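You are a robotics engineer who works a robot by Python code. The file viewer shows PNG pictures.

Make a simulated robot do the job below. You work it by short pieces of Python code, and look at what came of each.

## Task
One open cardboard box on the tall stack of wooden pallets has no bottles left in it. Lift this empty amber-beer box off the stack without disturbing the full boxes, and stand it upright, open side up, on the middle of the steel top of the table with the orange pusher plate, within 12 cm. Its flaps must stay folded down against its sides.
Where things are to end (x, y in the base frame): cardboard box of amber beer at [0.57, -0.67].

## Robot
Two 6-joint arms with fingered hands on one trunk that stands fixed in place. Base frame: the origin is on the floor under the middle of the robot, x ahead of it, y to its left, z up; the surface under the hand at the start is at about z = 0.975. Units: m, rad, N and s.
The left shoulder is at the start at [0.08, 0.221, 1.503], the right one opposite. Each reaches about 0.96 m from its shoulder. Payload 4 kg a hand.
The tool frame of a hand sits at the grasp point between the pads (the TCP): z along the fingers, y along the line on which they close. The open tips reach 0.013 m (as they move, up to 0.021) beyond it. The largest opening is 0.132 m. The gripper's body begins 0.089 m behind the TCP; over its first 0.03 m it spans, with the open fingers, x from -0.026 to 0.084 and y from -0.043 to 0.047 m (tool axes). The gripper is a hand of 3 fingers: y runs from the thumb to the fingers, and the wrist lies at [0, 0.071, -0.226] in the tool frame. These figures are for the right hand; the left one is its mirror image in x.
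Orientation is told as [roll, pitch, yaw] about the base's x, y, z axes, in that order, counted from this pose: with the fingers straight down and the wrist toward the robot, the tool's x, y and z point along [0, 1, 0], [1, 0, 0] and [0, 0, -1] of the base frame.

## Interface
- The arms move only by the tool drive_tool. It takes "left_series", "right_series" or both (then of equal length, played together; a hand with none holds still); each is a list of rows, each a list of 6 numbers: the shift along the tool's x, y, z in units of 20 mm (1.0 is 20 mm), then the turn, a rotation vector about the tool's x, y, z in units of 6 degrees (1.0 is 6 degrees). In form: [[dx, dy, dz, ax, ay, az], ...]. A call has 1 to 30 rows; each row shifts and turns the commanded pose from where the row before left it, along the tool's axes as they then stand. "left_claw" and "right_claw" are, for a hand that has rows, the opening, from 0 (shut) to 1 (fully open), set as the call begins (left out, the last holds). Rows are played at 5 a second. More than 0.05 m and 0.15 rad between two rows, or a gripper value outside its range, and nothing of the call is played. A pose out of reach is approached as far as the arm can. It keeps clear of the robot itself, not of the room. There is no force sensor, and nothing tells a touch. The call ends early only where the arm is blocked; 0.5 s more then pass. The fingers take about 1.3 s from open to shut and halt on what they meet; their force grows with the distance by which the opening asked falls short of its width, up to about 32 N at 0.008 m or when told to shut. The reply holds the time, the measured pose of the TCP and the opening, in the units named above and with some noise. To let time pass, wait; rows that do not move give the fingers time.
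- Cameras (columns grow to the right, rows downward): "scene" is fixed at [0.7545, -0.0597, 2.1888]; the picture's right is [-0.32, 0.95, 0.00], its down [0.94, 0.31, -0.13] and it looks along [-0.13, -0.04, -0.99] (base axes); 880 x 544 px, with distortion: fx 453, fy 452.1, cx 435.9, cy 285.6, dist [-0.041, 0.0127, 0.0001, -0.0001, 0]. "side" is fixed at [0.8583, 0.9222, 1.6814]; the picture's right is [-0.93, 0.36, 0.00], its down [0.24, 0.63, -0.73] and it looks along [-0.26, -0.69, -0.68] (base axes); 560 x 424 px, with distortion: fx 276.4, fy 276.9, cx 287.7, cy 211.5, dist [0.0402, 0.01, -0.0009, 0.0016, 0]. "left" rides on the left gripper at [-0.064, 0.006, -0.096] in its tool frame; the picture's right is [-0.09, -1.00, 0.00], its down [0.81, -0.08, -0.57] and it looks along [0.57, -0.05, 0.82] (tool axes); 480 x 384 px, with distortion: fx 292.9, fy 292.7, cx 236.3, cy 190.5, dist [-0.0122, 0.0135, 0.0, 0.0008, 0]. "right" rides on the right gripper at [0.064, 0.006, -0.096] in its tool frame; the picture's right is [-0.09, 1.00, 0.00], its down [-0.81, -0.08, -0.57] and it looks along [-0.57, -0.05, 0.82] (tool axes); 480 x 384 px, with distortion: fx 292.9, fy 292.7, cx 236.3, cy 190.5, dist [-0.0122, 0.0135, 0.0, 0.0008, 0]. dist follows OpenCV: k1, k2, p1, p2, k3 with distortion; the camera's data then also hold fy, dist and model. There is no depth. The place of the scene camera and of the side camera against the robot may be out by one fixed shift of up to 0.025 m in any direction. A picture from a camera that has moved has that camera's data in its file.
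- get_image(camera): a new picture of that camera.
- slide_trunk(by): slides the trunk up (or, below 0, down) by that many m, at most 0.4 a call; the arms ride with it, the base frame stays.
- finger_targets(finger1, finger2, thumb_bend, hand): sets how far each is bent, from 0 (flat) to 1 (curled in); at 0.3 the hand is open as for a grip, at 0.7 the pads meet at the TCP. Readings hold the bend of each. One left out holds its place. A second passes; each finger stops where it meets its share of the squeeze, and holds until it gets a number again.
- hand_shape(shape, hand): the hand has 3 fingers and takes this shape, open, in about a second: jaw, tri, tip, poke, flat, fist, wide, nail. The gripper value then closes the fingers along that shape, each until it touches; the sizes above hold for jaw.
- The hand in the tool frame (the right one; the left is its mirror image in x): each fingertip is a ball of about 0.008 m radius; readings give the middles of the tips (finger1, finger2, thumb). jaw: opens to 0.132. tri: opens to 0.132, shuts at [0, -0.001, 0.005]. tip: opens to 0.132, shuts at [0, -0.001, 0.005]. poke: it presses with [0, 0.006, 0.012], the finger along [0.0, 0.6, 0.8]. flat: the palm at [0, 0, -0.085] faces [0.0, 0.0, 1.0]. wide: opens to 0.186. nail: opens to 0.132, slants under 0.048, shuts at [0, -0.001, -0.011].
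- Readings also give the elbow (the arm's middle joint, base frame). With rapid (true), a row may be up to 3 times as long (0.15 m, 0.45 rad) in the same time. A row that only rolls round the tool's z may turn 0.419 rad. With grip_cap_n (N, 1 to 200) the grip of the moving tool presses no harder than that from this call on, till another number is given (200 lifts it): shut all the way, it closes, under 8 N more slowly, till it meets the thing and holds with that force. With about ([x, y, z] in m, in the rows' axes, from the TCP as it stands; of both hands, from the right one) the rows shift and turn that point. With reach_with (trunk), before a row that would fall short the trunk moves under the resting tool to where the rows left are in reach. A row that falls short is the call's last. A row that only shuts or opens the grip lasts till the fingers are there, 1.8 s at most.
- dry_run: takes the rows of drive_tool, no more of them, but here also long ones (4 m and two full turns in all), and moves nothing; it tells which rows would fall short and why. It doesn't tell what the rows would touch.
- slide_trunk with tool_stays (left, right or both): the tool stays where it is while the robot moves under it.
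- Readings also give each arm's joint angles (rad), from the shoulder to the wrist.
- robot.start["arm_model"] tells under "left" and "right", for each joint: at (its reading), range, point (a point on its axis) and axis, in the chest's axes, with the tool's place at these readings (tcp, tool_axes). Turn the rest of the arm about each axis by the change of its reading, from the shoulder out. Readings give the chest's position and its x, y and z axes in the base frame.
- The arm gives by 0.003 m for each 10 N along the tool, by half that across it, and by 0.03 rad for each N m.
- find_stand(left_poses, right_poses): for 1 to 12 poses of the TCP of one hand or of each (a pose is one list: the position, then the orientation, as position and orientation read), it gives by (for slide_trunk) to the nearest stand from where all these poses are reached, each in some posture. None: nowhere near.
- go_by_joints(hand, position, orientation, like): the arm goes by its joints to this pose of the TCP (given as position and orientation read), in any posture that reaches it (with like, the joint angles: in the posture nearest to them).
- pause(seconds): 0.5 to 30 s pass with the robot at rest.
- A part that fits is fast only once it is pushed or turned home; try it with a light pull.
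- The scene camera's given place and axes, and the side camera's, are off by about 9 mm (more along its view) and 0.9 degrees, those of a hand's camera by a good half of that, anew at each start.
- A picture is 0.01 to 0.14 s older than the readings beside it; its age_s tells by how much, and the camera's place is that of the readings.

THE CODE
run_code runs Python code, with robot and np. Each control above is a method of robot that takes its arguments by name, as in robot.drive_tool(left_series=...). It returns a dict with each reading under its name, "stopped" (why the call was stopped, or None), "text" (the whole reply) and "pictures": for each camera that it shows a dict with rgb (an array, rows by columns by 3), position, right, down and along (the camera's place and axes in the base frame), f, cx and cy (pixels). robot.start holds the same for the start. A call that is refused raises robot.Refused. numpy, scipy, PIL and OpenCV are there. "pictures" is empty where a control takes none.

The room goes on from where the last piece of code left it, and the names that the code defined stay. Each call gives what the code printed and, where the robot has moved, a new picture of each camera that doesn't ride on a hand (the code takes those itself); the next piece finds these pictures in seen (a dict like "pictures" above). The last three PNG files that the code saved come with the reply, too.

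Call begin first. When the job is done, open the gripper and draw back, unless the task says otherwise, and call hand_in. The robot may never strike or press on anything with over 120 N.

Request:
begin()

```text
The code runs in /workdir/runs/start0.
time_s: 0.0
left_position: [0.528, 0.6825, 1.0841]
left_orientation: [-0.001, 0.002, 0.001]
left_grip_width: 0.1318
left_shape: jaw
left_bend: [0.3, 0.3, 0.3]
left_fingertips: [[-0.0122, 0.0738, 0.0051], [0.0121, 0.0734, 0.0053], [-0.0001, -0.0751, 0.0035]]
left_joint angles: [0.73, 1.112, 0.0, 0.391, -0.492, -2.011, -0.826]
left_elbow: [0.3433, 0.4551, 1.3705]
right_position: [0.5299, -0.6821, 1.0842]
right_orientation: [-0.001, 0.001, 0.001]
right_grip_width: 0.1321
right_shape: jaw
right_bend: [0.3, 0.3, 0.3]
right_fingertips: [[0.0112, 0.0735, 0.0051], [-0.0117, 0.0736, 0.0052], [-0.0005, -0.0752, 0.004]]
right_joint angles: [0.73, 1.108, 0.0, 0.403, -0.494, -2.018, -0.829]
right_elbow: [0.344, -0.4567, 1.3694]
trunk travel left (down, up): [-0.756, 0.084]
chest position: [0.0053, -0.0014, 1.5034]
chest axes: [[1.0, 0.0, -0.0034], [0.0, 1.0, 0.0], [0.0034, 0.0, 1.0]]
at 0 s; pictures: scene, side
```

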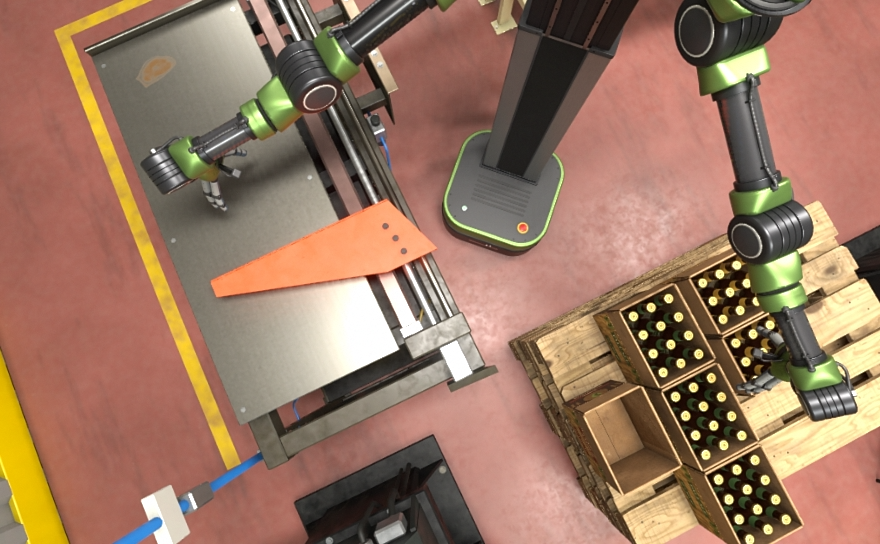

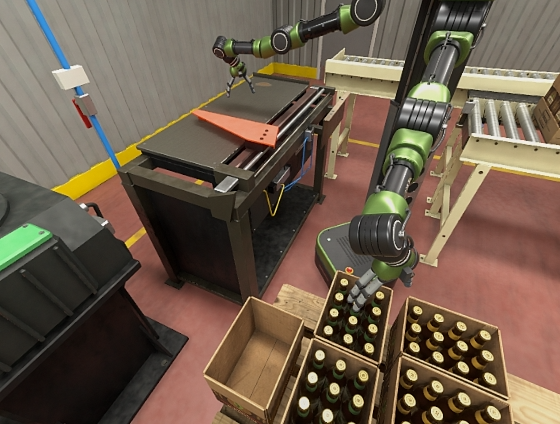

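```python
import numpy as np, cv2
from PIL import Image
print({k:v for k,v in robot.start.items() if k not in('pictures','text')})
P=robot.start['pictures']
for k,v in P.items():
    print(k,{a:b for a,b in v.items() if a!='rgb'})
def crop(p,x0,y0,x1,y1,s,name):
    im=Image.fromarray(p['rgb'][y0:y1,x0:x1]).resize(((x1-x0)*s,(y1-y0)*s),Image.LANCZOS); im.save(name)
crop(P['scene'],520,330,760,544,5,'a.png')
crop(P['side'],170,260,400,424,5,'b.png')
r=robot.get_image(camera='left')
print(r.keys())
Image.fromarray(r['pictures']['left']['rgb']).resize((960,768)).save('c.png')
print({a:b for a,b in r['pictures']['left'].items() if a!='rgb'})
```

```text
{'stopped': None, 'time_s': 0.0, 'left_position': [0.528, 0.6825, 1.0841], 'left_orientation': [-0.001, 0.002, 0.001], 'left_grip_width': 0.1318, 'left_shape': 'jaw', 'left_bend': [0.3, 0.3, 0.3], 'left_fingertips': [[-0.0122, 0.0738, 0.0051], [0.0121, 0.0734, 0.0053], [-0.0001, -0.0751, 0.0035]], 'left_joint angles': [0.73, 1.112, 0.0, 0.391, -0.492, -2.011, -0.826], 'left_elbow': [0.3433, 0.4551, 1.3705], 'right_position': [0.5299, -0.6821, 1.0842], 'right_orientation': [-0.001, 0.001, 0.001], 'right_grip_width': 0.1321, 'right_shape': 'jaw', 'right_bend': [0.3, 0.3, 0.3], 'right_fingertips': [[0.0112, 0.0735, 0.0051], [-0.0117, 0.0736, 0.0052], [-0.0005, -0.0752, 0.004]], 'right_joint angles': [0.73, 1.108, 0.0, 0.403, -0.494, -2.018, -0.829], 'right_elbow': [0.344, -0.4567, 1.3694], 'trunk travel left (down, up)': [-0.756, 0.084], 'chest position': [0.0053, -0.0014, 1.5034], 'chest axes': [[1.0, 0.0, -0.0034], [0.0, 1.0, 0.0], [0.0034, 0.0, 1.0]], 'arm_model': {'left': {'at': [0.72955, 1.1116, 0.0, 0.39165, -0.49166, -2.01062, -0.82502], 'range': [[-1.8675, 1.8675], [-1.15192, 2.16421], [0.0, 0.0], [0.03491, 2.56563], [-2.86234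, 2.86234], [-2.00713, 2.00713], [-3.00197, 3.00197]], 'point': [[0.0746, 0.2208, 0.104], [0.0749, 0.2208, 0.0004], [0.1503, 0.2881, -0.0492], [0.3385, 0.4561, -0.1309], [0.4182, 0.5272, -0.1759], [0.5912, 0.6819, -0.1909], [0.5465, 0.6818, -0.2448]], 'axis': [[-0.0034, 0.0, 1.0], [0.6666, -0.7455, 0.0022], [0.0, 0.0, 0.0], [0.6666, -0.7455, 0.0022], [-0.744, -0.665, 0.0649], [0.5655, -0.6783, -0.4691], [0.6389, 0.0005, 0.7693]], 'slides': [False, False, False, False, False, False, False], 'tcp': [0.5216, 0.6818, -0.4169], 'tool_axes': [[-0.0005, 1.0, -0.0003], [1.0, 0.0005, 0.0051], [0.0051, -0.0003, -1.0]]}, 'right': {'at': [0.72972, 1.10828, 0.0, 0.40282, -0.49323, -2.01708, -0.82938], 'range': [[-1.8675, 1.8675], [-1.15192, 2.16421], [0.0, 0.0], [0.03491, 2.56563], [-2.86234, 2.86234], [-2.00713, 2.00713], [-3.00197, 3.00197]], 'point': [[0.0746, -0.2208, 0.104], [0.0749, -0.2208, 0.0004], [0.1502, -0.2879, -0.0496], [0.3382, -0.4558, -0.1321], [0.4181, -0.5271, -0.1762], [0.5912, -0.6819, -0.1895], [0.5465, -0.6819, -0.2434]], 'axis': [[0.0034, 0.0, -1.0], [-0.6666, -0.7454, -0.0022], [0.0, 0.0, 0.0], [-0.6666, -0.7454, -0.0022], [0.7443, -0.6654, -0.0572], [-0.5677, -0.6754, 0.4708], [-0.6386, 0.0003, -0.7695]], 'slides': [False, False, False, False, False, False, False], 'tcp': [0.5217, -0.6818, -0.4155], 'tool_axes': [[0.0002, 1.0, 0.0003], [1.0, -0.0002, 0.0054], [0.0054, 0.0003, -1.0]]}}}
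scene {'position': array([ 0.7545, -0.0597,  2.1888]), 'right': array([-0.3166,  0.9486,  0.    ]), 'down': array([ 0.9402,  0.3138, -0.1322]), 'along': array([-0.1254, -0.0419, -0.9912]), 'f': 453.0, 'cx': 435.9, 'cy': 285.6, 'fy': 452.1, 'dist': array([-0.041 ,  0.0127,  0.0001, -0.0001,  0.    ]), 'model': 'radial', 'age_s': 0.017}
right {'position': array([ 0.5354, -0.6189,  1.1806]), 'right': array([ 9.957e-01, -9.260e-02, -3.000e-04]), 'down': array([-0.0755, -0.8148,  0.5749]), 'along': array([-0.0535, -0.5724, -0.8183]), 'f': 292.9, 'cx': 236.3, 'cy': 190.5, 'fy': 292.7, 'dist': array([-0.0122,  0.0135,  0.    ,  0.0008,  0.    ]), 'model': 'radial', 'age_s': 0.025}
left {'position': array([0.5361, 0.6178, 1.1775]), 'right': array([-0.9956, -0.0935,  0.0011]), 'down': array([-0.0759,  0.8148,  0.5748]), 'along': array([-0.0546,  0.5722, -0.8183]), 'f': 292.9, 'cx': 236.3, 'cy': 190.5, 'fy': 292.7, 'dist': array([-0.0122,  0.0135,  0.    ,  0.0008,  0.    ]), 'model': 'radial', 'age_s': 0.045}
side {'position': array([0.8583, 0.9222, 1.6814]), 'right': array([-0.9336,  0.3583,  0.    ]), 'down': array([ 0.2432,  0.6336, -0.7345]), 'along': array([-0.2632, -0.6857, -0.6786]), 'f': 276.4, 'cx': 287.7, 'cy': 211.5, 'fy': 276.9, 'dist': array([ 0.0402,  0.01  , -0.0009,  0.0016,  0.    ]), 'model': 'radial', 'age_s': 0.046}
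dict_keys(['stopped', 'text', 'taken', 'pictures'])
{'position': array([0.5361, 0.6178, 1.1775]), 'right': array([-0.9956, -0.0935,  0.0011]), 'down': array([-0.0759,  0.8148,  0.5748]), 'along': array([-0.0546,  0.5722, -0.8183]), 'f': 292.9, 'cx': 236.3, 'cy': 190.5, 'fy': 292.7, 'dist': array([-0.0122,  0.0135,  0.    ,  0.0008,  0.    ]), 'model': 'radial', 'age_s': 0.045}
at 0 s; pictures: a.png, b.png, c.png
```

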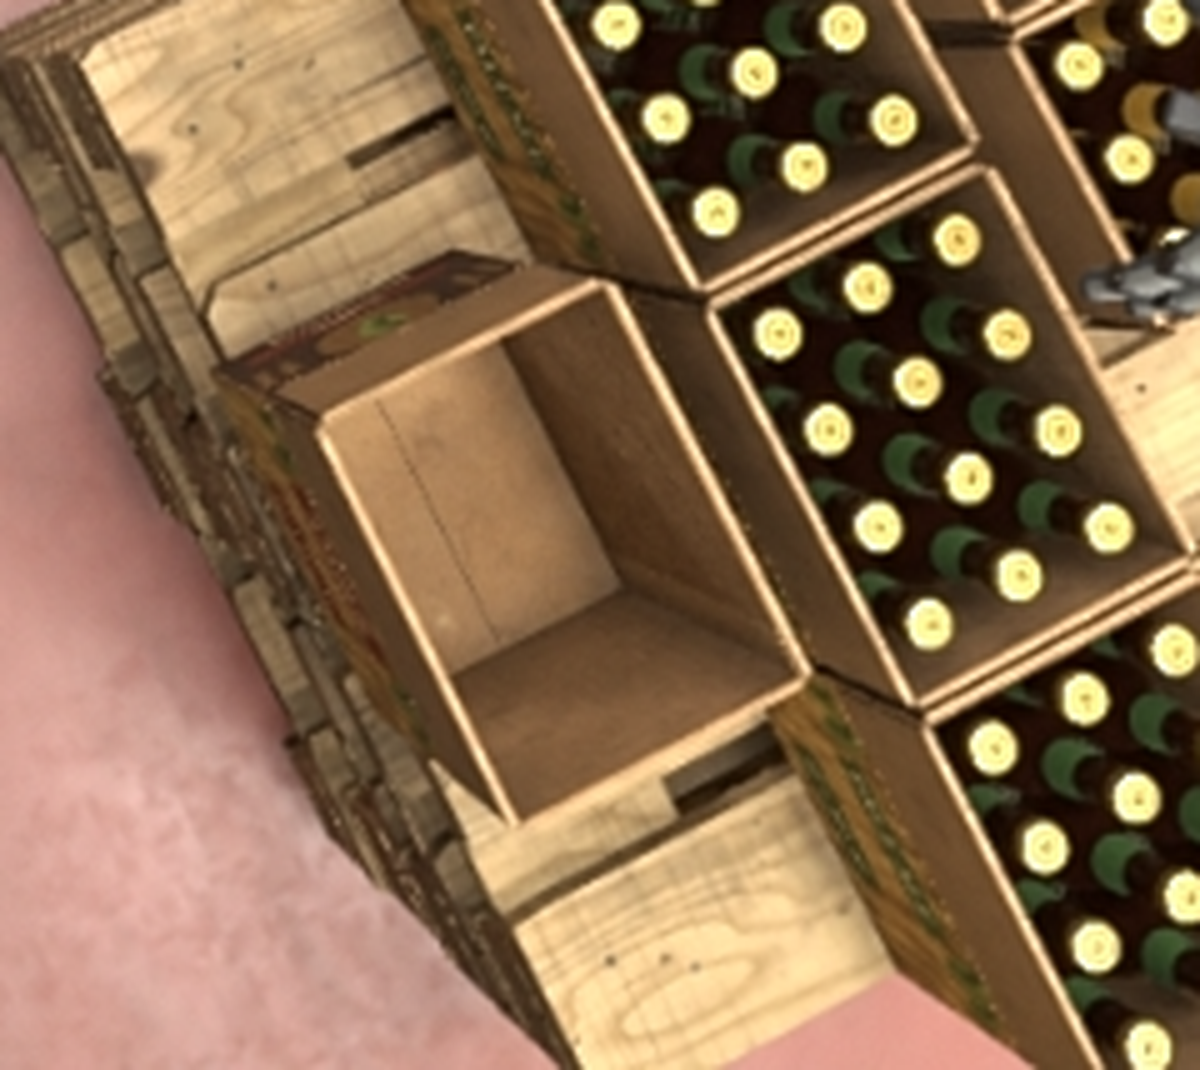

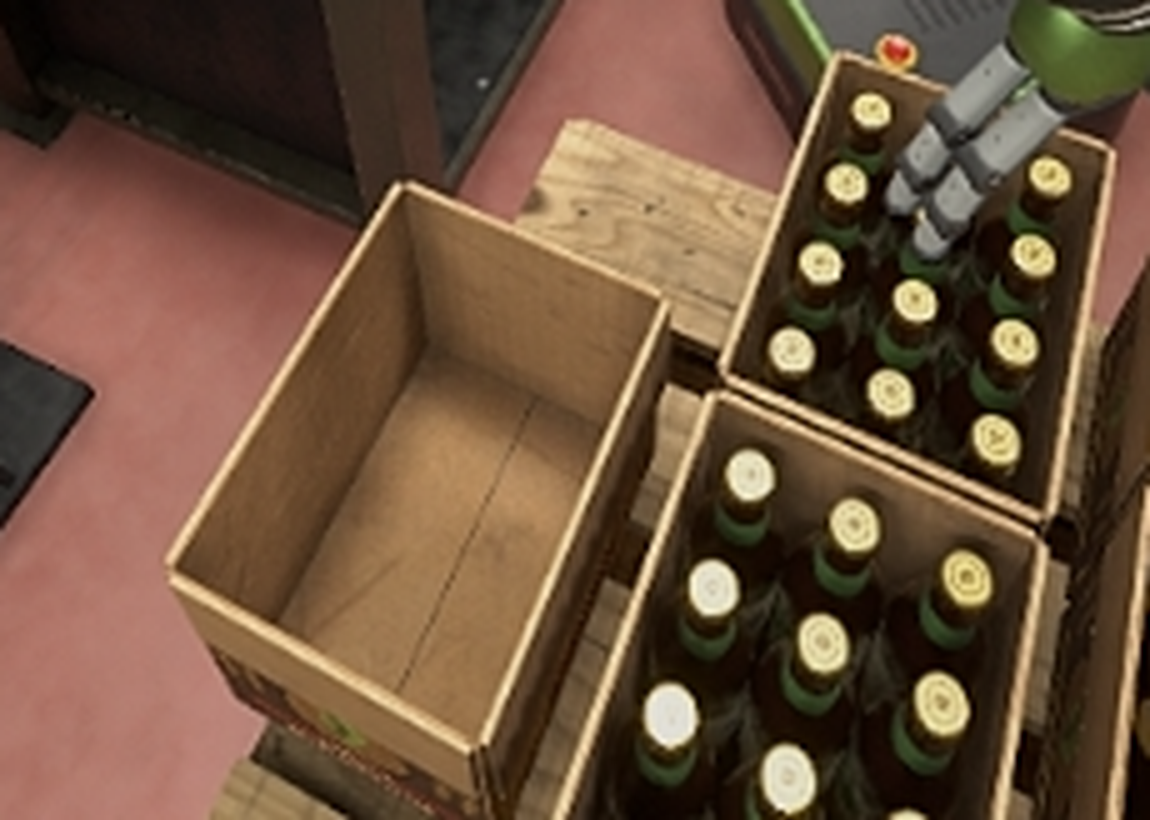

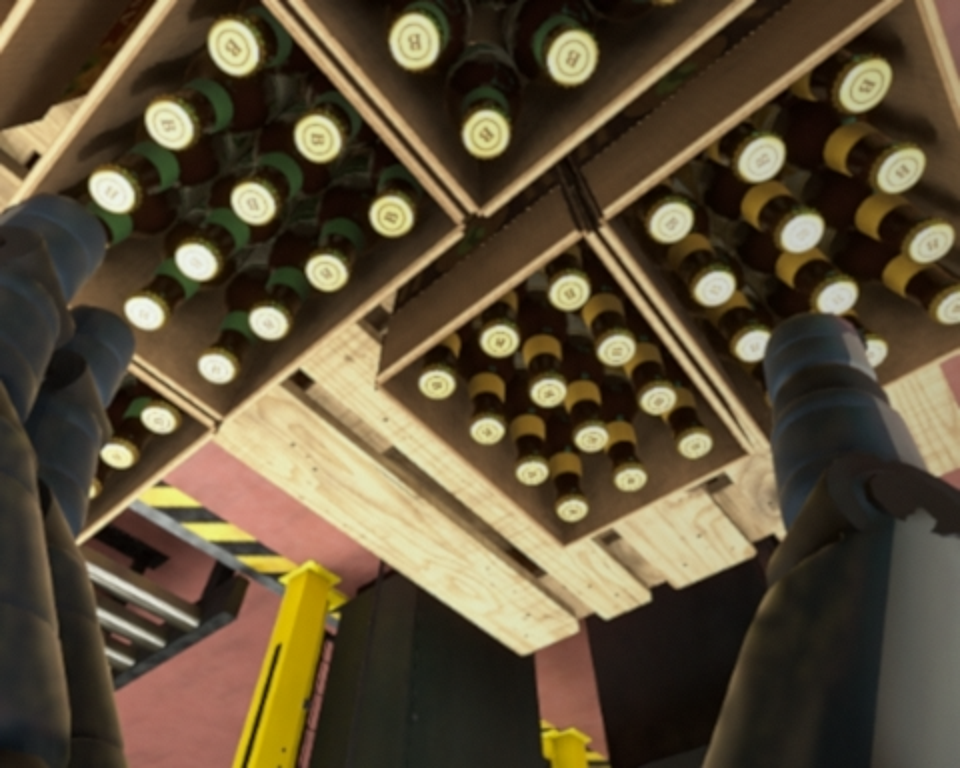

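```python
from scipy.spatial.transform import Rotation as Rot
def ray(p,u,v):
    K=np.array([[p['f'],0,p['cx']],[0,p.get('fy',p['f']),p['cy']],[0,0,1]])
    x,y=cv2.undistortPoints(np.array([[[u,v]]],float),K,np.array(p['dist']))[0,0]
    d=x*p['right']+y*p['down']+p['along']; return np.array(p['position']),d/np.linalg.norm(d)
def onz(p,u,v,z):
    o,d=ray(p,u,v); return o+d*(z-o[2])/d[2]
def tri(*obs):
    A=np.zeros((3,3));b=np.zeros(3);rs=[ray(*o) for o in obs]
    for o,d in rs:
        M=np.eye(3)-np.outer(d,d);A+=M;b+=M@o
    X=np.linalg.solve(A,b)
    return X,[np.linalg.norm((np.eye(3)-np.outer(d,d))@(X-o)) for o,d in rs]
def proj(p,X):
    X=np.atleast_2d(np.array(X,float))-p['position']
    c=np.stack([X@p['right'],X@p['down'],X@p['along']],1)
    K=np.array([[p['f'],0,p['cx']],[0,p.get('fy',p['f']),p['cy']],[0,0,1]])
    return cv2.projectPoints(c,np.zeros(3),np.zeros(3),K,np.array(p['dist']))[0][:,0]
np.set_printoptions(precision=4,suppress=True)
S,D=P['scene'],P['side']
sc=[(322,425),(605,282),(810,678),(513,822)]
sd=[(402,185),(667,298),(478,755),(170,573)]
for a,b in zip(sc,sd):
    print(tri((S,520+a[0]/5-.5,330+a[1]/5-.5),(D,170+b[0]/5-.5,260+b[1]/5-.5)))
print('floor', tri((S,520+622/5-.5,330+588/5-.5),(D,170+400/5,260+690/5)))
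print('floor A', tri((S,520+622/5-.5,330+588/5-.5),(D,170+400/5,260+690/5)))
print('pallet corner', tri((S,520+80/5-.5,330+63/5-.5),(D,170+570/5-.5,260+123/5-.5)))
crop(S,60,0,520,480,2,'a.png')
crop(D,100,40,360,260,4,'b.png')
r=robot.get_image(camera='right')
Image.fromarray(r['pictures']['right']['rgb']).resize((960,768)).save('c.png')
```

```text
(array([0.8042, 0.415 , 0.8347]), [np.float64(0.003497926469816026), np.float64(0.0034979264698160647)])
(array([0.6708, 0.5521, 0.8374]), [np.float64(0.005430659097804899), np.float64(0.005430659097804908)])
(array([0.8522, 0.7307, 0.8312]), [np.float64(0.005674782714890296), np.float64(0.005674782714890074)])
(array([0.9858, 0.5892, 0.8226]), [np.float64(0.004704236766492477), np.float64(0.004704236766492862)])
floor (array([0.8637, 0.6638, 0.7219]), [np.float64(0.013879178159945691), np.float64(0.013879178159945417)])
floor A (array([0.8637, 0.6638, 0.7219]), [np.float64(0.013879178159945691), np.float64(0.013879178159945417)])
pallet corner (array([0.6298, 0.2672, 0.5961]), [np.float64(0.002429874136607261), np.float64(0.002429874136607355)])
at 0 s; pictures: a.png, b.png, c.png
```

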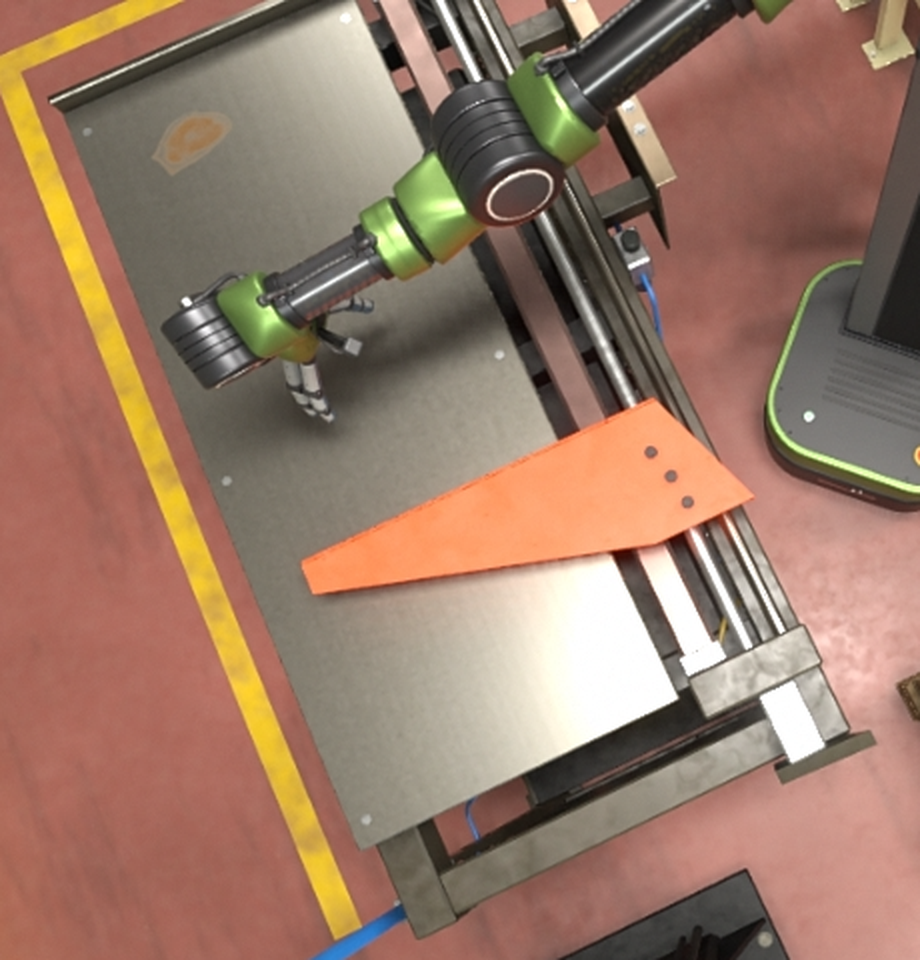

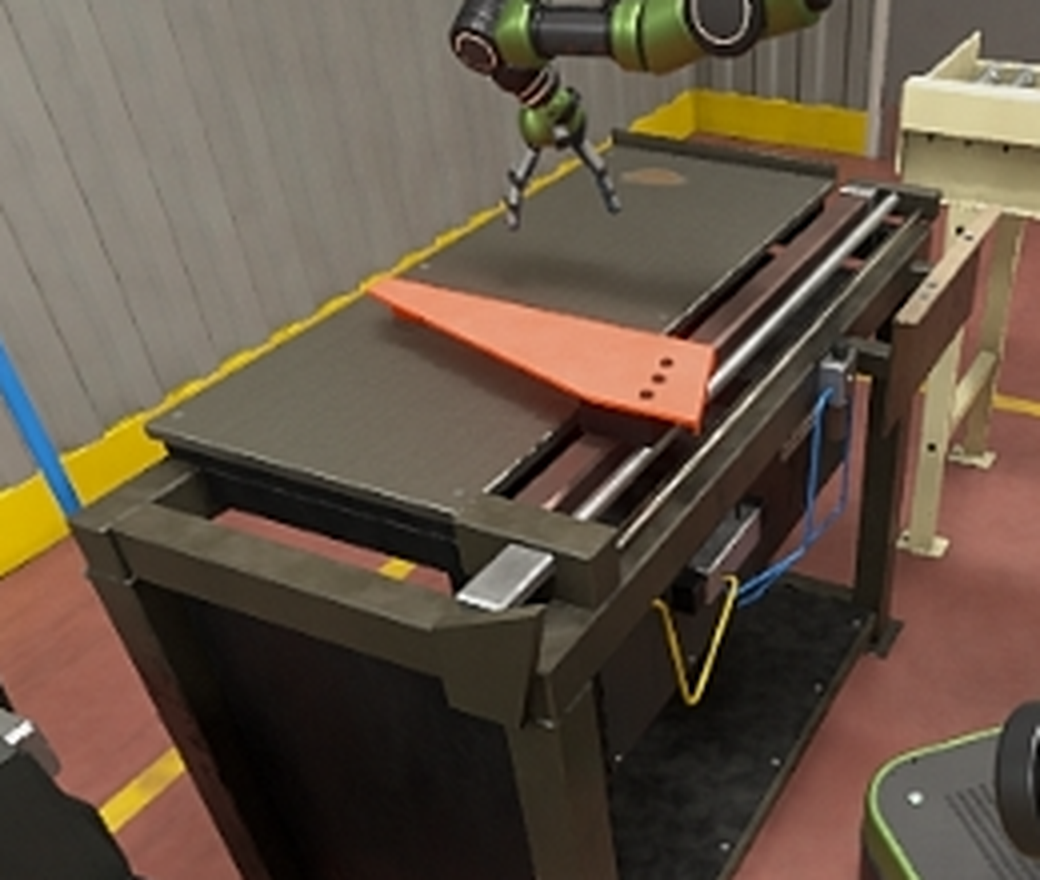

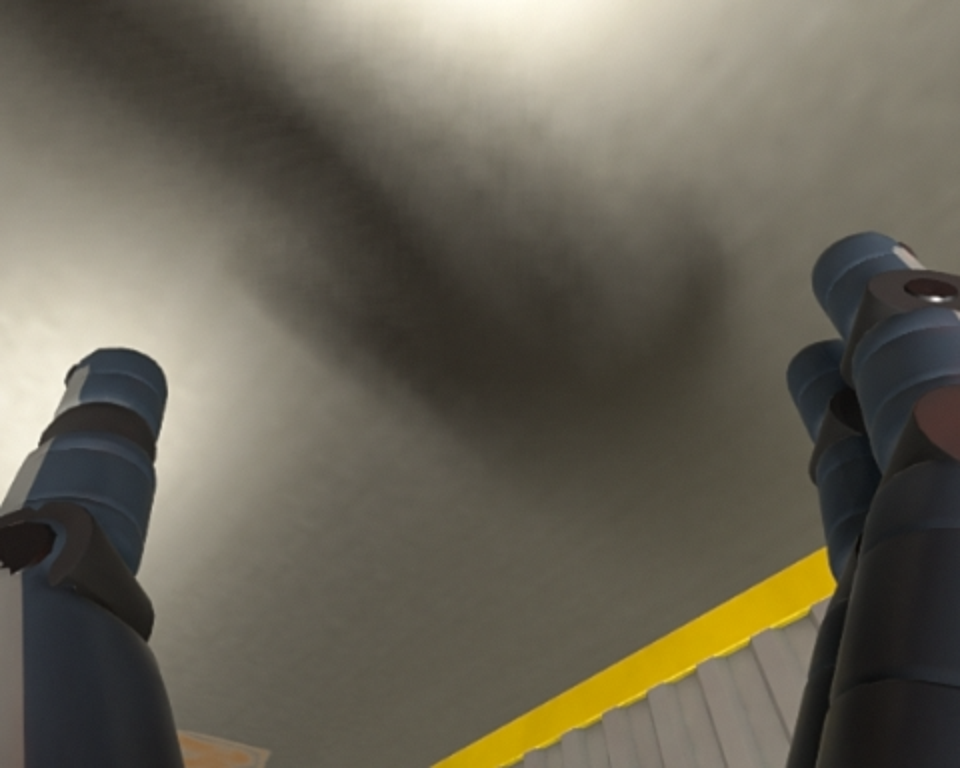

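```python
def s2(x,y): return (S,60+x/2-.5,y/2-.5)
def d4(x,y): return (D,100+x/4-.5,40+y/4-.5)
print('bolt near-far',tri(s2(366,820),d4(179,414)))
print('bolt mid far',tri(s2(226,481),d4(425,266)))
print('bolt mid near',tri(s2(499,355),d4(663,316)))
print('pusher tip',tri(s2(313,595),d4(366,291)),tri(s2(301,562),d4(386,278)))
print('pusher root',tri(s2(654,399),d4(714,348)),tri(s2(754,496),d4(699,425)))
for n,q in dict(c1=(362,848),c2=(678,698),c3=(65,115),c4=(355,0)).items(): print(n,onz(*s2(*q),0.975))
print(proj(S,[0.57,-0.67,0.975]))
AM=robot.start['arm_model']
def fk(h,q,full=False):
    m=AM[h];R=np.eye(3);t=np.zeros(3);pts=[];ax=[]
    for i in range(7):
        a=np.array(m['axis'][i]);p=np.array(m['point'][i])
        pts.append(R@p+t);ax.append(R@a)
        if i==2: continue
        Ri=Rot.from_rotvec(a/np.linalg.norm(a)*(q[i]-m['at'][i])).as_matrix()
        t=R@(p-Ri@p)+t;R=R@Ri
    T=R@np.array(m['tcp'])+t; Q=R@np.array(m['tool_axes']).T
    return (T,Q,np.array(pts),np.array(ax)) if full else (T,Q)
R0=np.array([[0,1,0],[1,0,0],[0,0,-1.]]).T
def o2R(o): return Rot.from_euler('xyz',o).as_matrix()@R0
def R2o(R): return Rot.from_matrix(R@R0.T).as_euler('xyz')
CH=np.array(robot.start['chest position'])
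def ik(h,p,R,q0,cz=1.5034,it=60):
    q=np.array(q0,float);rg=np.array(AM[h]['range']);p=np.array(p)-np.array([CH[0],CH[1],cz])
    for k in range(it):
        T,Q,pts,ax=fk(h,q,True)
        e=np.r_[p-T,0.3*Rot.from_matrix(R@Q.T).as_rotvec()]
        if np.linalg.norm(e)<3e-4: break
        J=np.r_[np.cross(ax,T-pts).T,0.3*ax.T]
        dq=J.T@np.linalg.solve(J@J.T+1e-4*np.eye(6),e)
        dq*=min(1,0.4/np.abs(dq).max())
        q=np.clip(q+dq,rg[:,0],rg[:,1])
    return q,np.linalg.norm(e)
def iks(h,p,R,cz=1.5034,n=16):
    rg=np.array(AM[h]['range']);out=[];rs=np.random.RandomState(0)
    for k in range(n):
        q0=rs.uniform(rg[:,0],rg[:,1]);q0[:4]=[0.2,1,0,1]
        q,e=ik(h,p,R,q0,cz)
        if e<1e-3 and not any(np.abs(q-o).max()<0.1 for o in out): out.append(q)
    return out
for yaw in (44,-136):
  for cz in (1.5,1.3,1.15):
    print(yaw,cz,iks('left',[0.7375,0.4835,0.79],o2R([0,0,np.radians(yaw)]),cz))
```

```text
bolt near-far (array([ 1.0711, -0.4822,  0.9961]), [np.float64(0.0017091474825853873), np.float64(0.001709147482584874)])
bolt mid far (array([ 0.7166, -0.831 ,  0.9978]), [np.float64(0.004818834219872013), np.float64(0.004818834219872254)])
bolt mid near (array([ 0.4313, -0.5374,  0.999 ]), [np.float64(0.003351994046997498), np.float64(0.0033519940469974585)])
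pusher tip (array([ 0.8177, -0.6285,  1.0545]), [np.float64(0.0020880817046240144), np.float64(0.002088081704624092)]) (array([ 0.7852, -0.6588,  1.0558]), [np.float64(0.004065590775656422), np.float64(0.004065590775656903)])
pusher root (array([ 0.4388, -0.3007,  1.0589]), [np.float64(0.0016197133473956826), np.float64(0.00161971334739581)]) (array([ 0.5167, -0.1373,  1.0546]), [np.float64(0.0004225980474933147), np.float64(0.0004225980474930834)])
c1 [ 1.1102 -0.4816  0.975 ]
c2 [ 0.7926 -0.1518  0.975 ]
c3 [ 0.2718 -1.302   0.975 ]
c4 [-0.0375 -0.9573  0.975 ]
[[248.9671 212.3114]]
44 1.5 []
44 1.3 []
44 1.15 []
-136 1.5 []
-136 1.3 [array([0.3412, 0.8382, 0.    , 0.6555, 2.7867, 0.8761, 0.5675]), array([ 0.3412,  0.8384,  0.    ,  0.6549, -0.3546, -0.8758, -2.5743])]
-136 1.15 [array([0.3409, 0.8561, 0.    , 1.0608, 2.8589, 1.2789, 0.4183]), array([ 0.341 ,  0.8563,  0.    ,  1.06  , -0.2825, -1.2785, -2.7235])]
at 0 s; pictures: none, as the robot has not moved
```

```python
ST=dict(robot.start)
def upd(r):
    global ST
    for k,v in r.items():
        if k!='pictures': ST[k]=v
    return r
def pose(h): return np.array(ST[h+'_position']),o2R(ST[h+'_orientation'])
def Y(deg): return o2R([0,0,np.radians(deg)])
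def mkrows(p0,Ra,p1,Rb,step=0.025,ang=0.09,ease=True):
    p0=np.array(p0,float);p1=np.array(p1,float)
    rv=Rot.from_matrix(Rb@Ra.T).as_rotvec()
    n=max(1,int(np.ceil(max(np.linalg.norm(p1-p0)/step,np.linalg.norm(rv)/ang))))
    w=np.ones(n)
    if ease and n>=3: w=np.r_[0.33,0.67,np.ones(n-2),0.67,0.33]
    s=np.r_[0,np.cumsum(w)/w.sum()]
    ps=[(p0+(p1-p0)*t,Rot.from_rotvec(rv*t).as_matrix()@Ra) for t in s]
    rows=[]
    for (a,A),(b,B) in zip(ps[:-1],ps[1:]):
        rows.append([float(x) for x in np.r_[A.T@(b-a)/0.02,Rot.from_matrix(A.T@B).as_rotvec()/np.radians(6)]])
    return rows,ps
def show(h):
    print(h,'p',ST[h+'_position'],'o',np.degrees(ST[h+'_orientation']).round(1),'w',ST[h+'_grip_width'],'q',ST[h+'_joint angles'],'elbow',ST[h+'_elbow'],'chest',ST['chest position'],'stop',ST['stopped'])
def check(h,p1,Rb,cz=None,q=None,p0=None,Ra=None,verbose=True):
    if p0 is None: p0,Ra=pose(h)
    if q is None: q=ST[h+'_joint angles']
    if cz is None: cz=ST['chest position'][2]
    rows,ps=mkrows(p0,Ra,p1,Rb);me=0;mj=0
    for p,R in ps:
        q2,e=ik(h,p,R,q,cz);me=max(me,e);mj=max(mj,np.abs(q2-q).max());q=q2
    if verbose: print('check',h,'err',round(me,4),'jump',round(mj,3),'q',q)
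    return me,q
def move(h,p1,Rb=None,step=0.025,ang=0.09,claw=None,**kw):
    p0,Ra=pose(h)
    if Rb is None: Rb=Ra
    rows,_=mkrows(p0,Ra,p1,Rb,step,ang)
    for i in range(0,len(rows),30):
        a={h+'_series':rows[i:i+30]};a.update(kw)
        if claw is not None: a[h+'_claw']=claw
        r=upd(robot.drive_tool(**a))
        if r['stopped']: print(r['text']);break
    show(h);return r
def snap(cam,name=None,s=2):
    p=robot.get_image(camera=cam)['pictures'][cam]
    if name: Image.fromarray(p['rgb']).resize((p['rgb'].shape[1]*s,p['rgb'].shape[0]*s),Image.LANCZOS).save(name)
    return p
print('frame corner',onz(*s2(870,738),1.0),onz(*s2(820,660),1.0))
e,q=check('left',[0.62,0.52,1.084],Y(-70))
e,q=check('left',[0.7375,0.4835,1.05],Y(-136),q=q,p0=[0.62,0.52,1.084],Ra=Y(-70))
e,q=check('left',[0.7375,0.4835,0.77],Y(-136),q=q,p0=[0.7375,0.4835,0.95],Ra=Y(-136),cz=1.27)
print('hand L',iks('left',[0.46,0.10,1.31],Y(-175),1.55))
print('hand R',iks('right',[0.595,0.015,1.31],Y(-85),1.55))
print('wait R',iks('right',[0.5,-0.25,1.40],Y(-85),1.5))
print('place R',iks('right',[0.502,-0.738,1.17],Y(-135),1.55))
print('place R',iks('right',[0.502,-0.738,1.31],Y(-135),1.55))
```

```text
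frame corner [0.7619 0.1027 1.    ] [0.6864 0.0101 1.    ]
check left err 0.7327 jump 3.767 q [ 0.4335  1.2567  0.      0.1892 -0.7207 -1.4037  3.002 ]
check left err 0.5401 jump 0.275 q [ 0.3388  0.881   0.      0.7712 -0.318  -1.0262  3.002 ]
check left err 0.226 jump 0.316 q [ 0.3367  0.934   0.      0.5392 -0.3627 -0.8577  3.002 ]
hand L []
hand R []
wait R []
place R [array([ 0.9903,  0.9832,  0.    ,  0.757 , -2.4347,  1.8333, -1.6168]), array([ 0.9903,  0.9828,  0.    ,  0.7579,  0.707 , -1.8339,  1.5251])]
place R []
at 0 s; pictures: none, as the robot has not moved
```

```python
def rv(a,t):
    a=np.array(a,float);return Rot.from_rotvec(a/np.linalg.norm(a)*t).as_matrix()
def wrap(a): return (a+np.pi)%(2*np.pi)-np.pi
def sang(ax,a,b):
    a=a-ax*(a@ax);b=b-ax*(b@ax);return np.arctan2(ax@np.cross(a,b),a@b)
ZZ={}
for h in('left','right'):
    T,Q,pts,ax=fk(h,np.zeros(7),True);ax=ax/np.maximum(np.linalg.norm(ax,axis=1,keepdims=True),1e-9)
    ZZ[h]=dict(T=T,Q=Q,pts=pts,ax=ax,w=Q.T@(pts[5]-T))
print(ZZ['left'])
def aik(h,p,R,cz):
    z=ZZ[h];pts,ax=z['pts'],z['ax']
    W=np.array(p)-np.array([CH[0],CH[1],cz])+R@z['w'];d=W-pts[1]
    a=pts[3]-pts[1];b=pts[5]-pts[3];L1=np.linalg.norm(a);L2=np.linalg.norm(b)
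    c=(d@d-L1**2-L2**2)/(2*L1*L2)
    if abs(c)>1: return []
    q4=np.arccos(c)-sang(ax[3],a,b)
    q1=sang(ax[0],np.array([1.,0,0]),d);R1=rv(ax[0],q1)
    q2=sang(ax[1],a+rv(ax[3],q4)@b,R1.T@d)
    M=(R1@rv(ax[1],q2)@rv(ax[3],q4)).T@R@z['Q'].T
    f=M@ax[6];out=[]
    for s in(-1,1):
        q6=s*np.arccos(np.clip(f@ax[6],-1,1))
        q5=sang(ax[4],rv(ax[5],q6)@ax[6],f)
        N=(rv(ax[4],q5)@rv(ax[5],q6)).T@M
        q7=sang(ax[6],ax[5],N@ax[5])
        out.append(np.array([q1,q2,0,q4,q5,q6,q7]))
    return out
def marg(h,q):
    rg=np.array(AM[h]['range']);m=np.minimum(q-rg[:,0],rg[:,1]-q);m[2]=9;return m.min()
print(aik('left',*pose('left'),1.5034),aik('right',*pose('right'),1.5034))
def Rt(yaw,tilt): return Y(yaw)@rv([0,1,0],np.radians(tilt))
res=[]
for ua in(-20,-10,0,10,20):
  u=np.array([np.cos(np.radians(ua)),np.sin(np.radians(ua)),0]);v=np.array([-u[1],u[0],0])
  for x in(0.6,0.65,0.7):
    for y in(-0.1,-0.05,0,0.05,0.1):
      for tr in(0,10,20):
        c=np.array([x,y,1.30])
        a=aik('left',c-0.127*u,Rt(ua+180,0),1.57);b=aik('right',c-0.096*v,Rt(ua-90,tr),1.57)
        if a and b and a[0][6]<0: res.append((min(marg('left',a[0]),marg('right',b[0])),ua,x,y,tr,a[0],b[0]))
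res.sort(key=lambda t:-t[0])
for t in(0,10,20):
    for r_ in [r for r in res if r[4]==t][:5]: print(r_)
for t in(0,10,20):
  for z in(1.17,1.3):
    print(t,z,aik('right',[0.502,-0.738,z],Rt(-135,t),1.57)[:1])
```

```text
{'T': array([ 0.169 ,  0.2209, -0.9347]), 'Q': array([[ 0.    ,  0.7638,  0.6455],
       [ 1.    , -0.0001,  0.0001],
       [ 0.0002,  0.6455, -0.7638]]), 'pts': array([[ 0.0746,  0.2208,  0.104 ],
       [ 0.0749,  0.2208,  0.0004],
       [ 0.0753,  0.2209, -0.1122],
       [ 0.1142,  0.2209, -0.3745],
       [ 0.0766,  0.2208, -0.4841],
       [ 0.0774,  0.2209, -0.7167],
       [ 0.0777,  0.2209, -0.7867]]), 'ax': array([[-0.0034,  0.    ,  1.    ],
       [ 0.    , -1.    , -0.0001],
       [ 0.    ,  0.    ,  0.    ],
       [ 0.    , -1.    , -0.0001],
       [-0.0035, -0.    ,  1.    ],
       [ 0.0001, -1.    , -0.0001],
       [-0.0035, -0.0002,  1.    ]]), 'w': array([ 0.    ,  0.0708, -0.2256])}
[] [array([ 0.7239,  1.1862,  0.    ,  0.2297, -0.4776, -1.9387, -0.778 ]), array([0.7239, 1.1862, 0.    , 0.2297, 2.664 , 1.9387, 2.3637])]
(np.float64(0.12442498754545106), 10, 0.7, 0.1, 0, array([-0.3473,  0.5334,  0.    ,  1.9927, -0.3423, -1.8827, -2.8348]), array([-0.239 ,  1.0358,  0.    ,  0.9758,  0.7359, -1.8667,  1.913 ]))
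(np.float64(0.10229893072348628), 20, 0.7, 0.1, 0, array([-0.4072,  0.5708,  0.    ,  1.9182, -0.4844, -1.9048, -2.6858]), array([-0.24  ,  1.1611,  0.    ,  0.7177,  0.7352, -1.8767,  1.6945]))
(np.float64(0.08815758540264618), 0, 0.7, 0.05, 0, array([-0.382 ,  0.5384,  0.    ,  1.9828, -0.251 , -1.8543, -2.9138]), array([-0.1687,  0.9129,  0.    ,  1.2272,  0.7347, -1.9011,  2.0746]))
(np.float64(0.06855100418063587), 10, 0.7, 0.05, 0, array([-0.4473,  0.5687,  0.    ,  1.9227, -0.4015, -1.8719, -2.7638]), array([-0.1651,  1.0009,  0.    ,  1.0473,  0.7605, -1.9386,  1.8879]))
(np.float64(0.04735131950954896), 0, 0.7, 0, 0, array([-0.4797,  0.5767,  0.    ,  1.9068, -0.3109, -1.8343, -2.8448]), array([-0.0894,  0.8952,  0.    ,  1.2634,  0.7645, -1.9598,  2.036 ]))
(np.float64(0.12442498754545106), 10, 0.7, 0.1, 10, array([-0.3473,  0.5334,  0.    ,  1.9927, -0.3423, -1.8827, -2.8348]), array([-0.2431,  0.908 ,  0.    ,  1.2263,  0.7137, -1.8294,  1.876 ]))
(np.float64(0.11252128777784431), 10, 0.7, 0.05, 10, array([-0.4473,  0.5687,  0.    ,  1.9227, -0.4015, -1.8719, -2.7638]), array([-0.1645,  0.8802,  0.    ,  1.2826,  0.7476, -1.8946,  1.8447]))
(np.float64(0.10243183407008383), 0, 0.7, 0, 10, array([-0.4797,  0.5767,  0.    ,  1.9068, -0.3109, -1.8343, -2.8448]), array([-0.0954,  0.7922,  0.    ,  1.4608,  0.7264, -1.9047,  1.9748]))
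(np.float64(0.10229893072348628), 20, 0.7, 0.1, 10, array([-0.4072,  0.5708,  0.    ,  1.9182, -0.4844, -1.9048, -2.6858]), array([-0.2335,  0.997 ,  0.    ,  1.0445,  0.7538, -1.8678,  1.6882]))
(np.float64(0.08815758540264618), 0, 0.7, 0.05, 10, array([-0.382 ,  0.5384,  0.    ,  1.9828, -0.251 , -1.8543, -2.9138]), array([-0.1798,  0.8085,  0.    ,  1.4279,  0.6861, -1.8493,  2.0162]))
(np.float64(0.15715606199786736), 0, 0.7, 0, 20, array([-0.4797,  0.5767,  0.    ,  1.9068, -0.3109, -1.8343, -2.8448]), array([-0.102 ,  0.6915,  0.    ,  1.626 ,  0.6861, -1.8256,  1.8958]))
(np.float64(0.1380235762903923), -10, 0.7, -0.1, 20, array([-0.5911,  0.6457,  0.    ,  1.769 , -0.2661, -1.7568, -2.8639]), array([ 0.0554,  0.6292,  0.    ,  1.7485,  0.687 , -1.8648,  1.9449]))
(np.float64(0.13523469317110748), 10, 0.7, 0.05, 20, array([-0.4473,  0.5687,  0.    ,  1.9227, -0.4015, -1.8719, -2.7638]), array([-0.1638,  0.7704,  0.    ,  1.4694,  0.7301, -1.8221,  1.7768]))
(np.float64(0.13324129167180376), 0, 0.7, -0.05, 20, array([-0.5684,  0.6241,  0.    ,  1.8123, -0.3623, -1.8083, -2.7743]), array([-0.0102,  0.6855,  0.    ,  1.6378,  0.7352, -1.8739,  1.8468]))
(np.float64(0.12906985115659486), 10, 0.7, 0, 20, array([-0.5385,  0.6132,  0.    ,  1.8341, -0.4518, -1.8553, -2.6908]), array([-0.0778,  0.7563,  0.    ,  1.4975,  0.7726, -1.8781,  1.7356]))
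0 1.17 [array([ 0.9902,  0.9793,  0.    ,  0.7066,  0.6983, -1.7921,  1.4888])]
0 1.3 [array([ 0.9896,  1.0724,  0.    ,  0.9036,  0.765 , -2.0084,  1.6936])]
10 1.17 [array([ 1.0027,  0.811 ,  0.    ,  1.0203,  0.732 , -1.7769,  1.4673])]
10 1.3 [array([ 1.0021,  0.9384,  0.    ,  1.1674,  0.792 , -1.9757,  1.666 ])]
20 1.17 [array([ 1.0163,  0.6824,  0.    ,  1.2264,  0.762 , -1.7102,  1.402 ])]
20 1.3 [array([ 1.0157,  0.8235,  0.    ,  1.3664,  0.8105, -1.9091,  1.6067])]
at 0 s; pictures: none, as the robot has not moved
```

```python
upd(robot.slide_trunk(by=0.075));show('right')
qw=np.array([0.6,1.5,0,0.6,0.7,-1.3,1.6])
T,Q,pts,ax=fk('right',qw,True);c=np.array(ST['chest position'])
print(T+c,np.degrees(R2o(Q)),pts[3]+c,pts[5]+c)
q0=np.array(ST['right_joint angles'])
for s in np.linspace(0,1,8): print(fk('right',q0+(qw-q0)*s)[0]+c)
try:
    r=upd(robot.go_by_joints(hand='right',position=[float(x) for x in T+c],orientation=[float(x) for x in R2o(Q)],like=[float(x) for x in qw]));show('right');print(r['text'])
except robot.Refused as e: print('refused',e)
```

```text
right p [0.5301, -0.6822, 1.1588] o [-0.1  0.1  0.1] w 0.1321 q [0.73, 1.114, 0.0, 0.394, -0.494, -2.014, -0.829] elbow [0.3414, -0.4569, 1.446] chest [0.0063, -0.0, 1.5771] stop None
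[ 0.8208 -0.6461  1.5697] [  40.771     6.9397 -133.3351] [ 0.3922 -0.4335  1.5899] [ 0.6512 -0.611   1.7307]
[ 0.5281 -0.6825  1.1626]
[ 0.5987 -0.7105  1.2032]
[ 0.6598 -0.7306  1.2589]
[ 0.7083 -0.7405  1.3224]
[ 0.745  -0.7383  1.3868]
[ 0.7736 -0.7225  1.4484]
[ 0.7983 -0.6919  1.5079]
[ 0.8208 -0.6461  1.5697]
right p [0.8203, -0.6463, 1.5697] o [  40.6    7.  -133.2] w 0.1321 q [0.606, 1.489, 0.0, 0.641, 0.703, -1.319, 1.614] elbow [0.3899, -0.437, 1.5872] chest [0.0066, 0.0003, 1.5771] stop None
time_s: 5.7
left_position: [0.5294, 0.6815, 1.1582]
left_orientation: [-0.001, 0.004, 0.001]
left_grip_width: 0.1318
left_shape: jaw
left_bend: [0.3, 0.3, 0.3]
left_fingertips: [[-0.0122, 0.0738, 0.0051], [0.0121, 0.0734, 0.0053], [-0.0001, -0.0751, 0.0035]]
left_joint angles: [0.73, 1.114, 0.0, 0.389, -0.492, -2.011, -0.826]
left_elbow: [0.344, 0.4522, 1.4491]
right_position: [0.8203, -0.6463, 1.5697]
right_orientation: [0.708, 0.123, -2.325]
right_grip_width: 0.1321
right_shape: jaw
right_bend: [0.3, 0.3, 0.3]
right_fingertips: [[0.0112, 0.0735, 0.0051], [-0.0117, 0.0736, 0.0052], [-0.0005, -0.0752, 0.004]]
right_joint angles: [0.606, 1.489, 0.0, 0.641, 0.703, -1.319, 1.614]
right_elbow: [0.3899, -0.437, 1.5872]
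trunk travel left (down, up): [-0.831, 0.009]
chest position: [0.0066, 0.0003, 1.5771]
chest axes: [[1.0, 0.0, -0.0037], [0.0, 1.0, -0.0001], [0.0037, 0.0001, 1.0]]
at 6 s; pictures: scene, side
```

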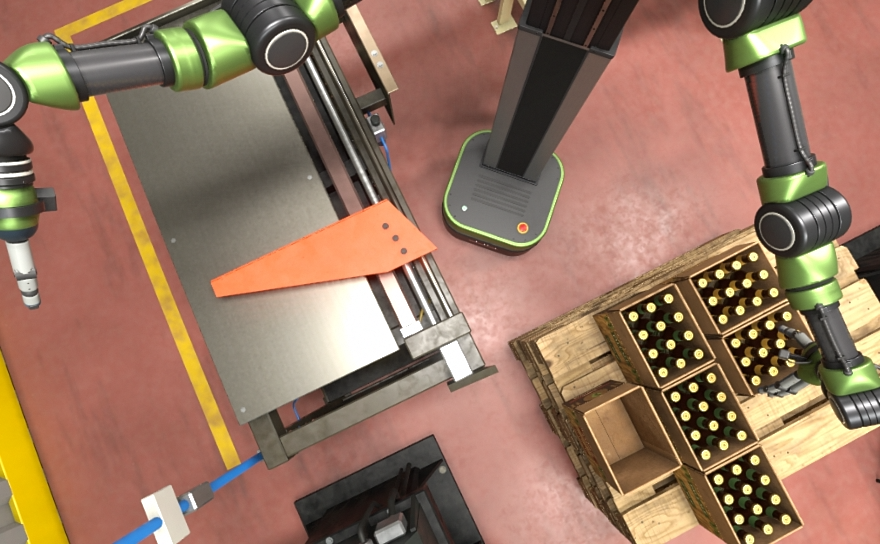

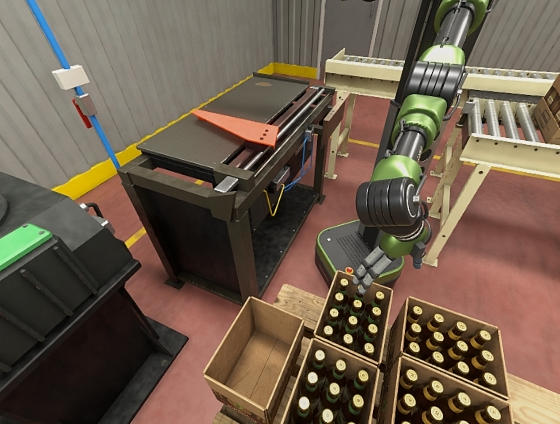

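```python
def goj(h,p,R,k=0):
    cz=ST['chest position'][2]
    q=aik(h,p,R,cz)[k];print('q',q,'margin',marg(h,q))
    q0=np.array(ST[h+'_joint angles'])
    try:
        r=upd(robot.go_by_joints(hand=h,position=[float(x) for x in p],orientation=[float(x) for x in R2o(R)],like=[float(x) for x in q]));show(h)
    except robot.Refused as e: print('refused',e)
goj('left',[0.74,0.49,1.20],Y(-136))
L1=snap('left','a.png')
upd(robot.slide_trunk(by=-0.2));show('left');show('right')
L2=snap('left','b.png')
```

```text
q [ 0.349   0.8595  0.      1.0032 -0.2825 -1.2247 -2.7154] margin 0.2865611313917409
left p [0.7413, 0.4903, 1.1989] o [   0.1    0.2 -135.9] w 0.1318 q [0.351, 0.843, 0.0, 1.045, -0.279, -1.241, -2.721] elbow [0.3664, 0.325, 1.3561] chest [0.0066, -0.0018, 1.5774] stop None
left p [0.7391, 0.4906, 1.0013] o [   0.1    0.2 -135.9] w 0.1318 q [0.349, 0.843, 0.0, 1.042, -0.279, -1.237, -2.721] elbow [0.3638, 0.3235, 1.1583] chest [0.0045, -0.0013, 1.3792] stop None
right p [0.8205, -0.647, 1.3701] o [  40.6    7.2 -133.3] w 0.1321 q [0.606, 1.485, 0.0, 0.646, 0.703, -1.319, 1.616] elbow [0.389, -0.4363, 1.3849] chest [0.0045, -0.0013, 1.3792] stop None
at 12 s; pictures: scene, side, a.png, b.png
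```

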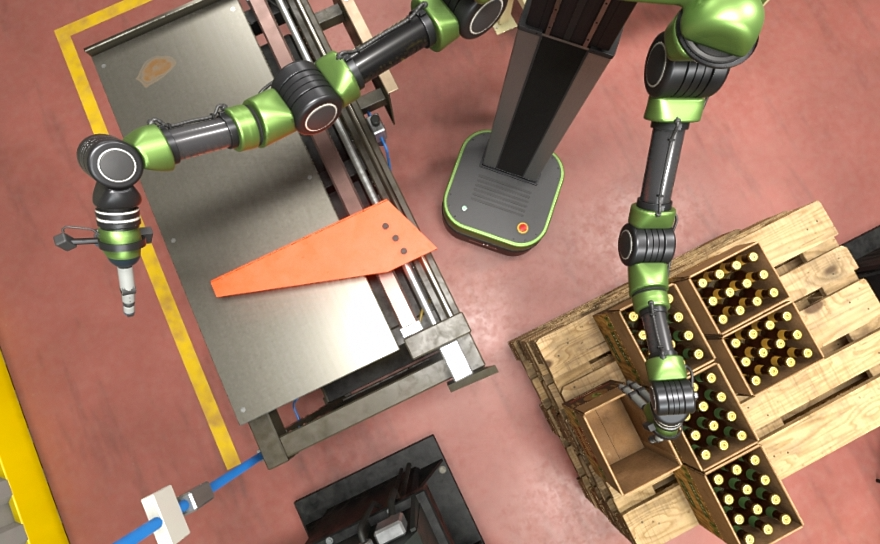

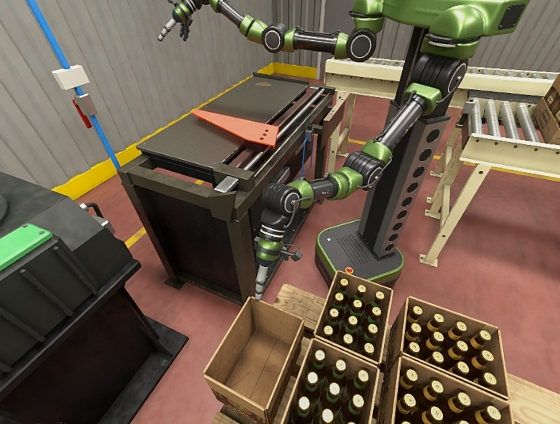

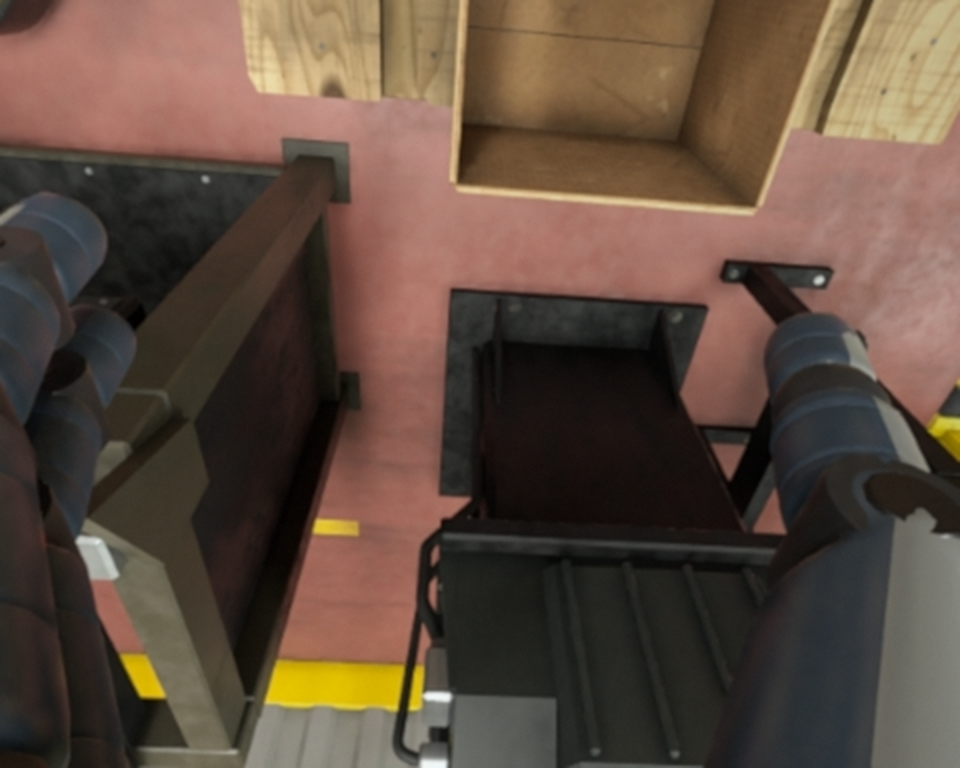

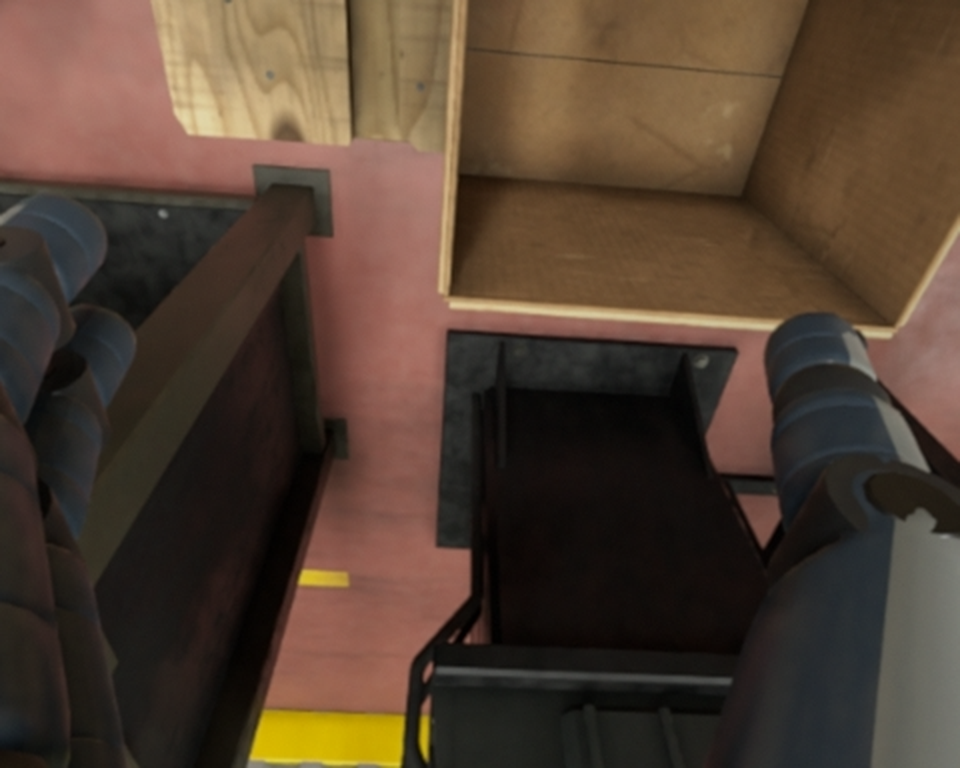

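```python
u=np.array([np.cos(np.radians(44)),np.sin(np.radians(44)),0]);v=np.array([-u[1],u[0],0])
M=np.array([0.74,0.49,1.0])
move('left',M+0.18*v-0.12*u,Y(-136))
L3=snap('left','a.png')
move('left',M+0.18*v+0.05*u,Y(-136))
L4=snap('left','b.png')
```

```text
left p [0.5282, 0.5355, 0.9987] o [  -0.2   -0.2 -136. ] w 0.1318 q [0.593, 0.4, 0.0, 1.822, -0.113, -1.531, -3.004] elbow [0.231, 0.3229, 1.0477] chest [0.0051, -0.0007, 1.3797] stop None
left p [0.6522, 0.654, 1.0005] o [  -0.2   -0.3 -136. ] w 0.1318 q [0.639, 0.853, 0.0, 1.023, -0.091, -1.185, -3.009] elbow [0.3279, 0.4057, 1.1628] chest [0.0049, 0.0004, 1.3785] stop None
at 18 s; pictures: scene, side, a.png, b.png
```

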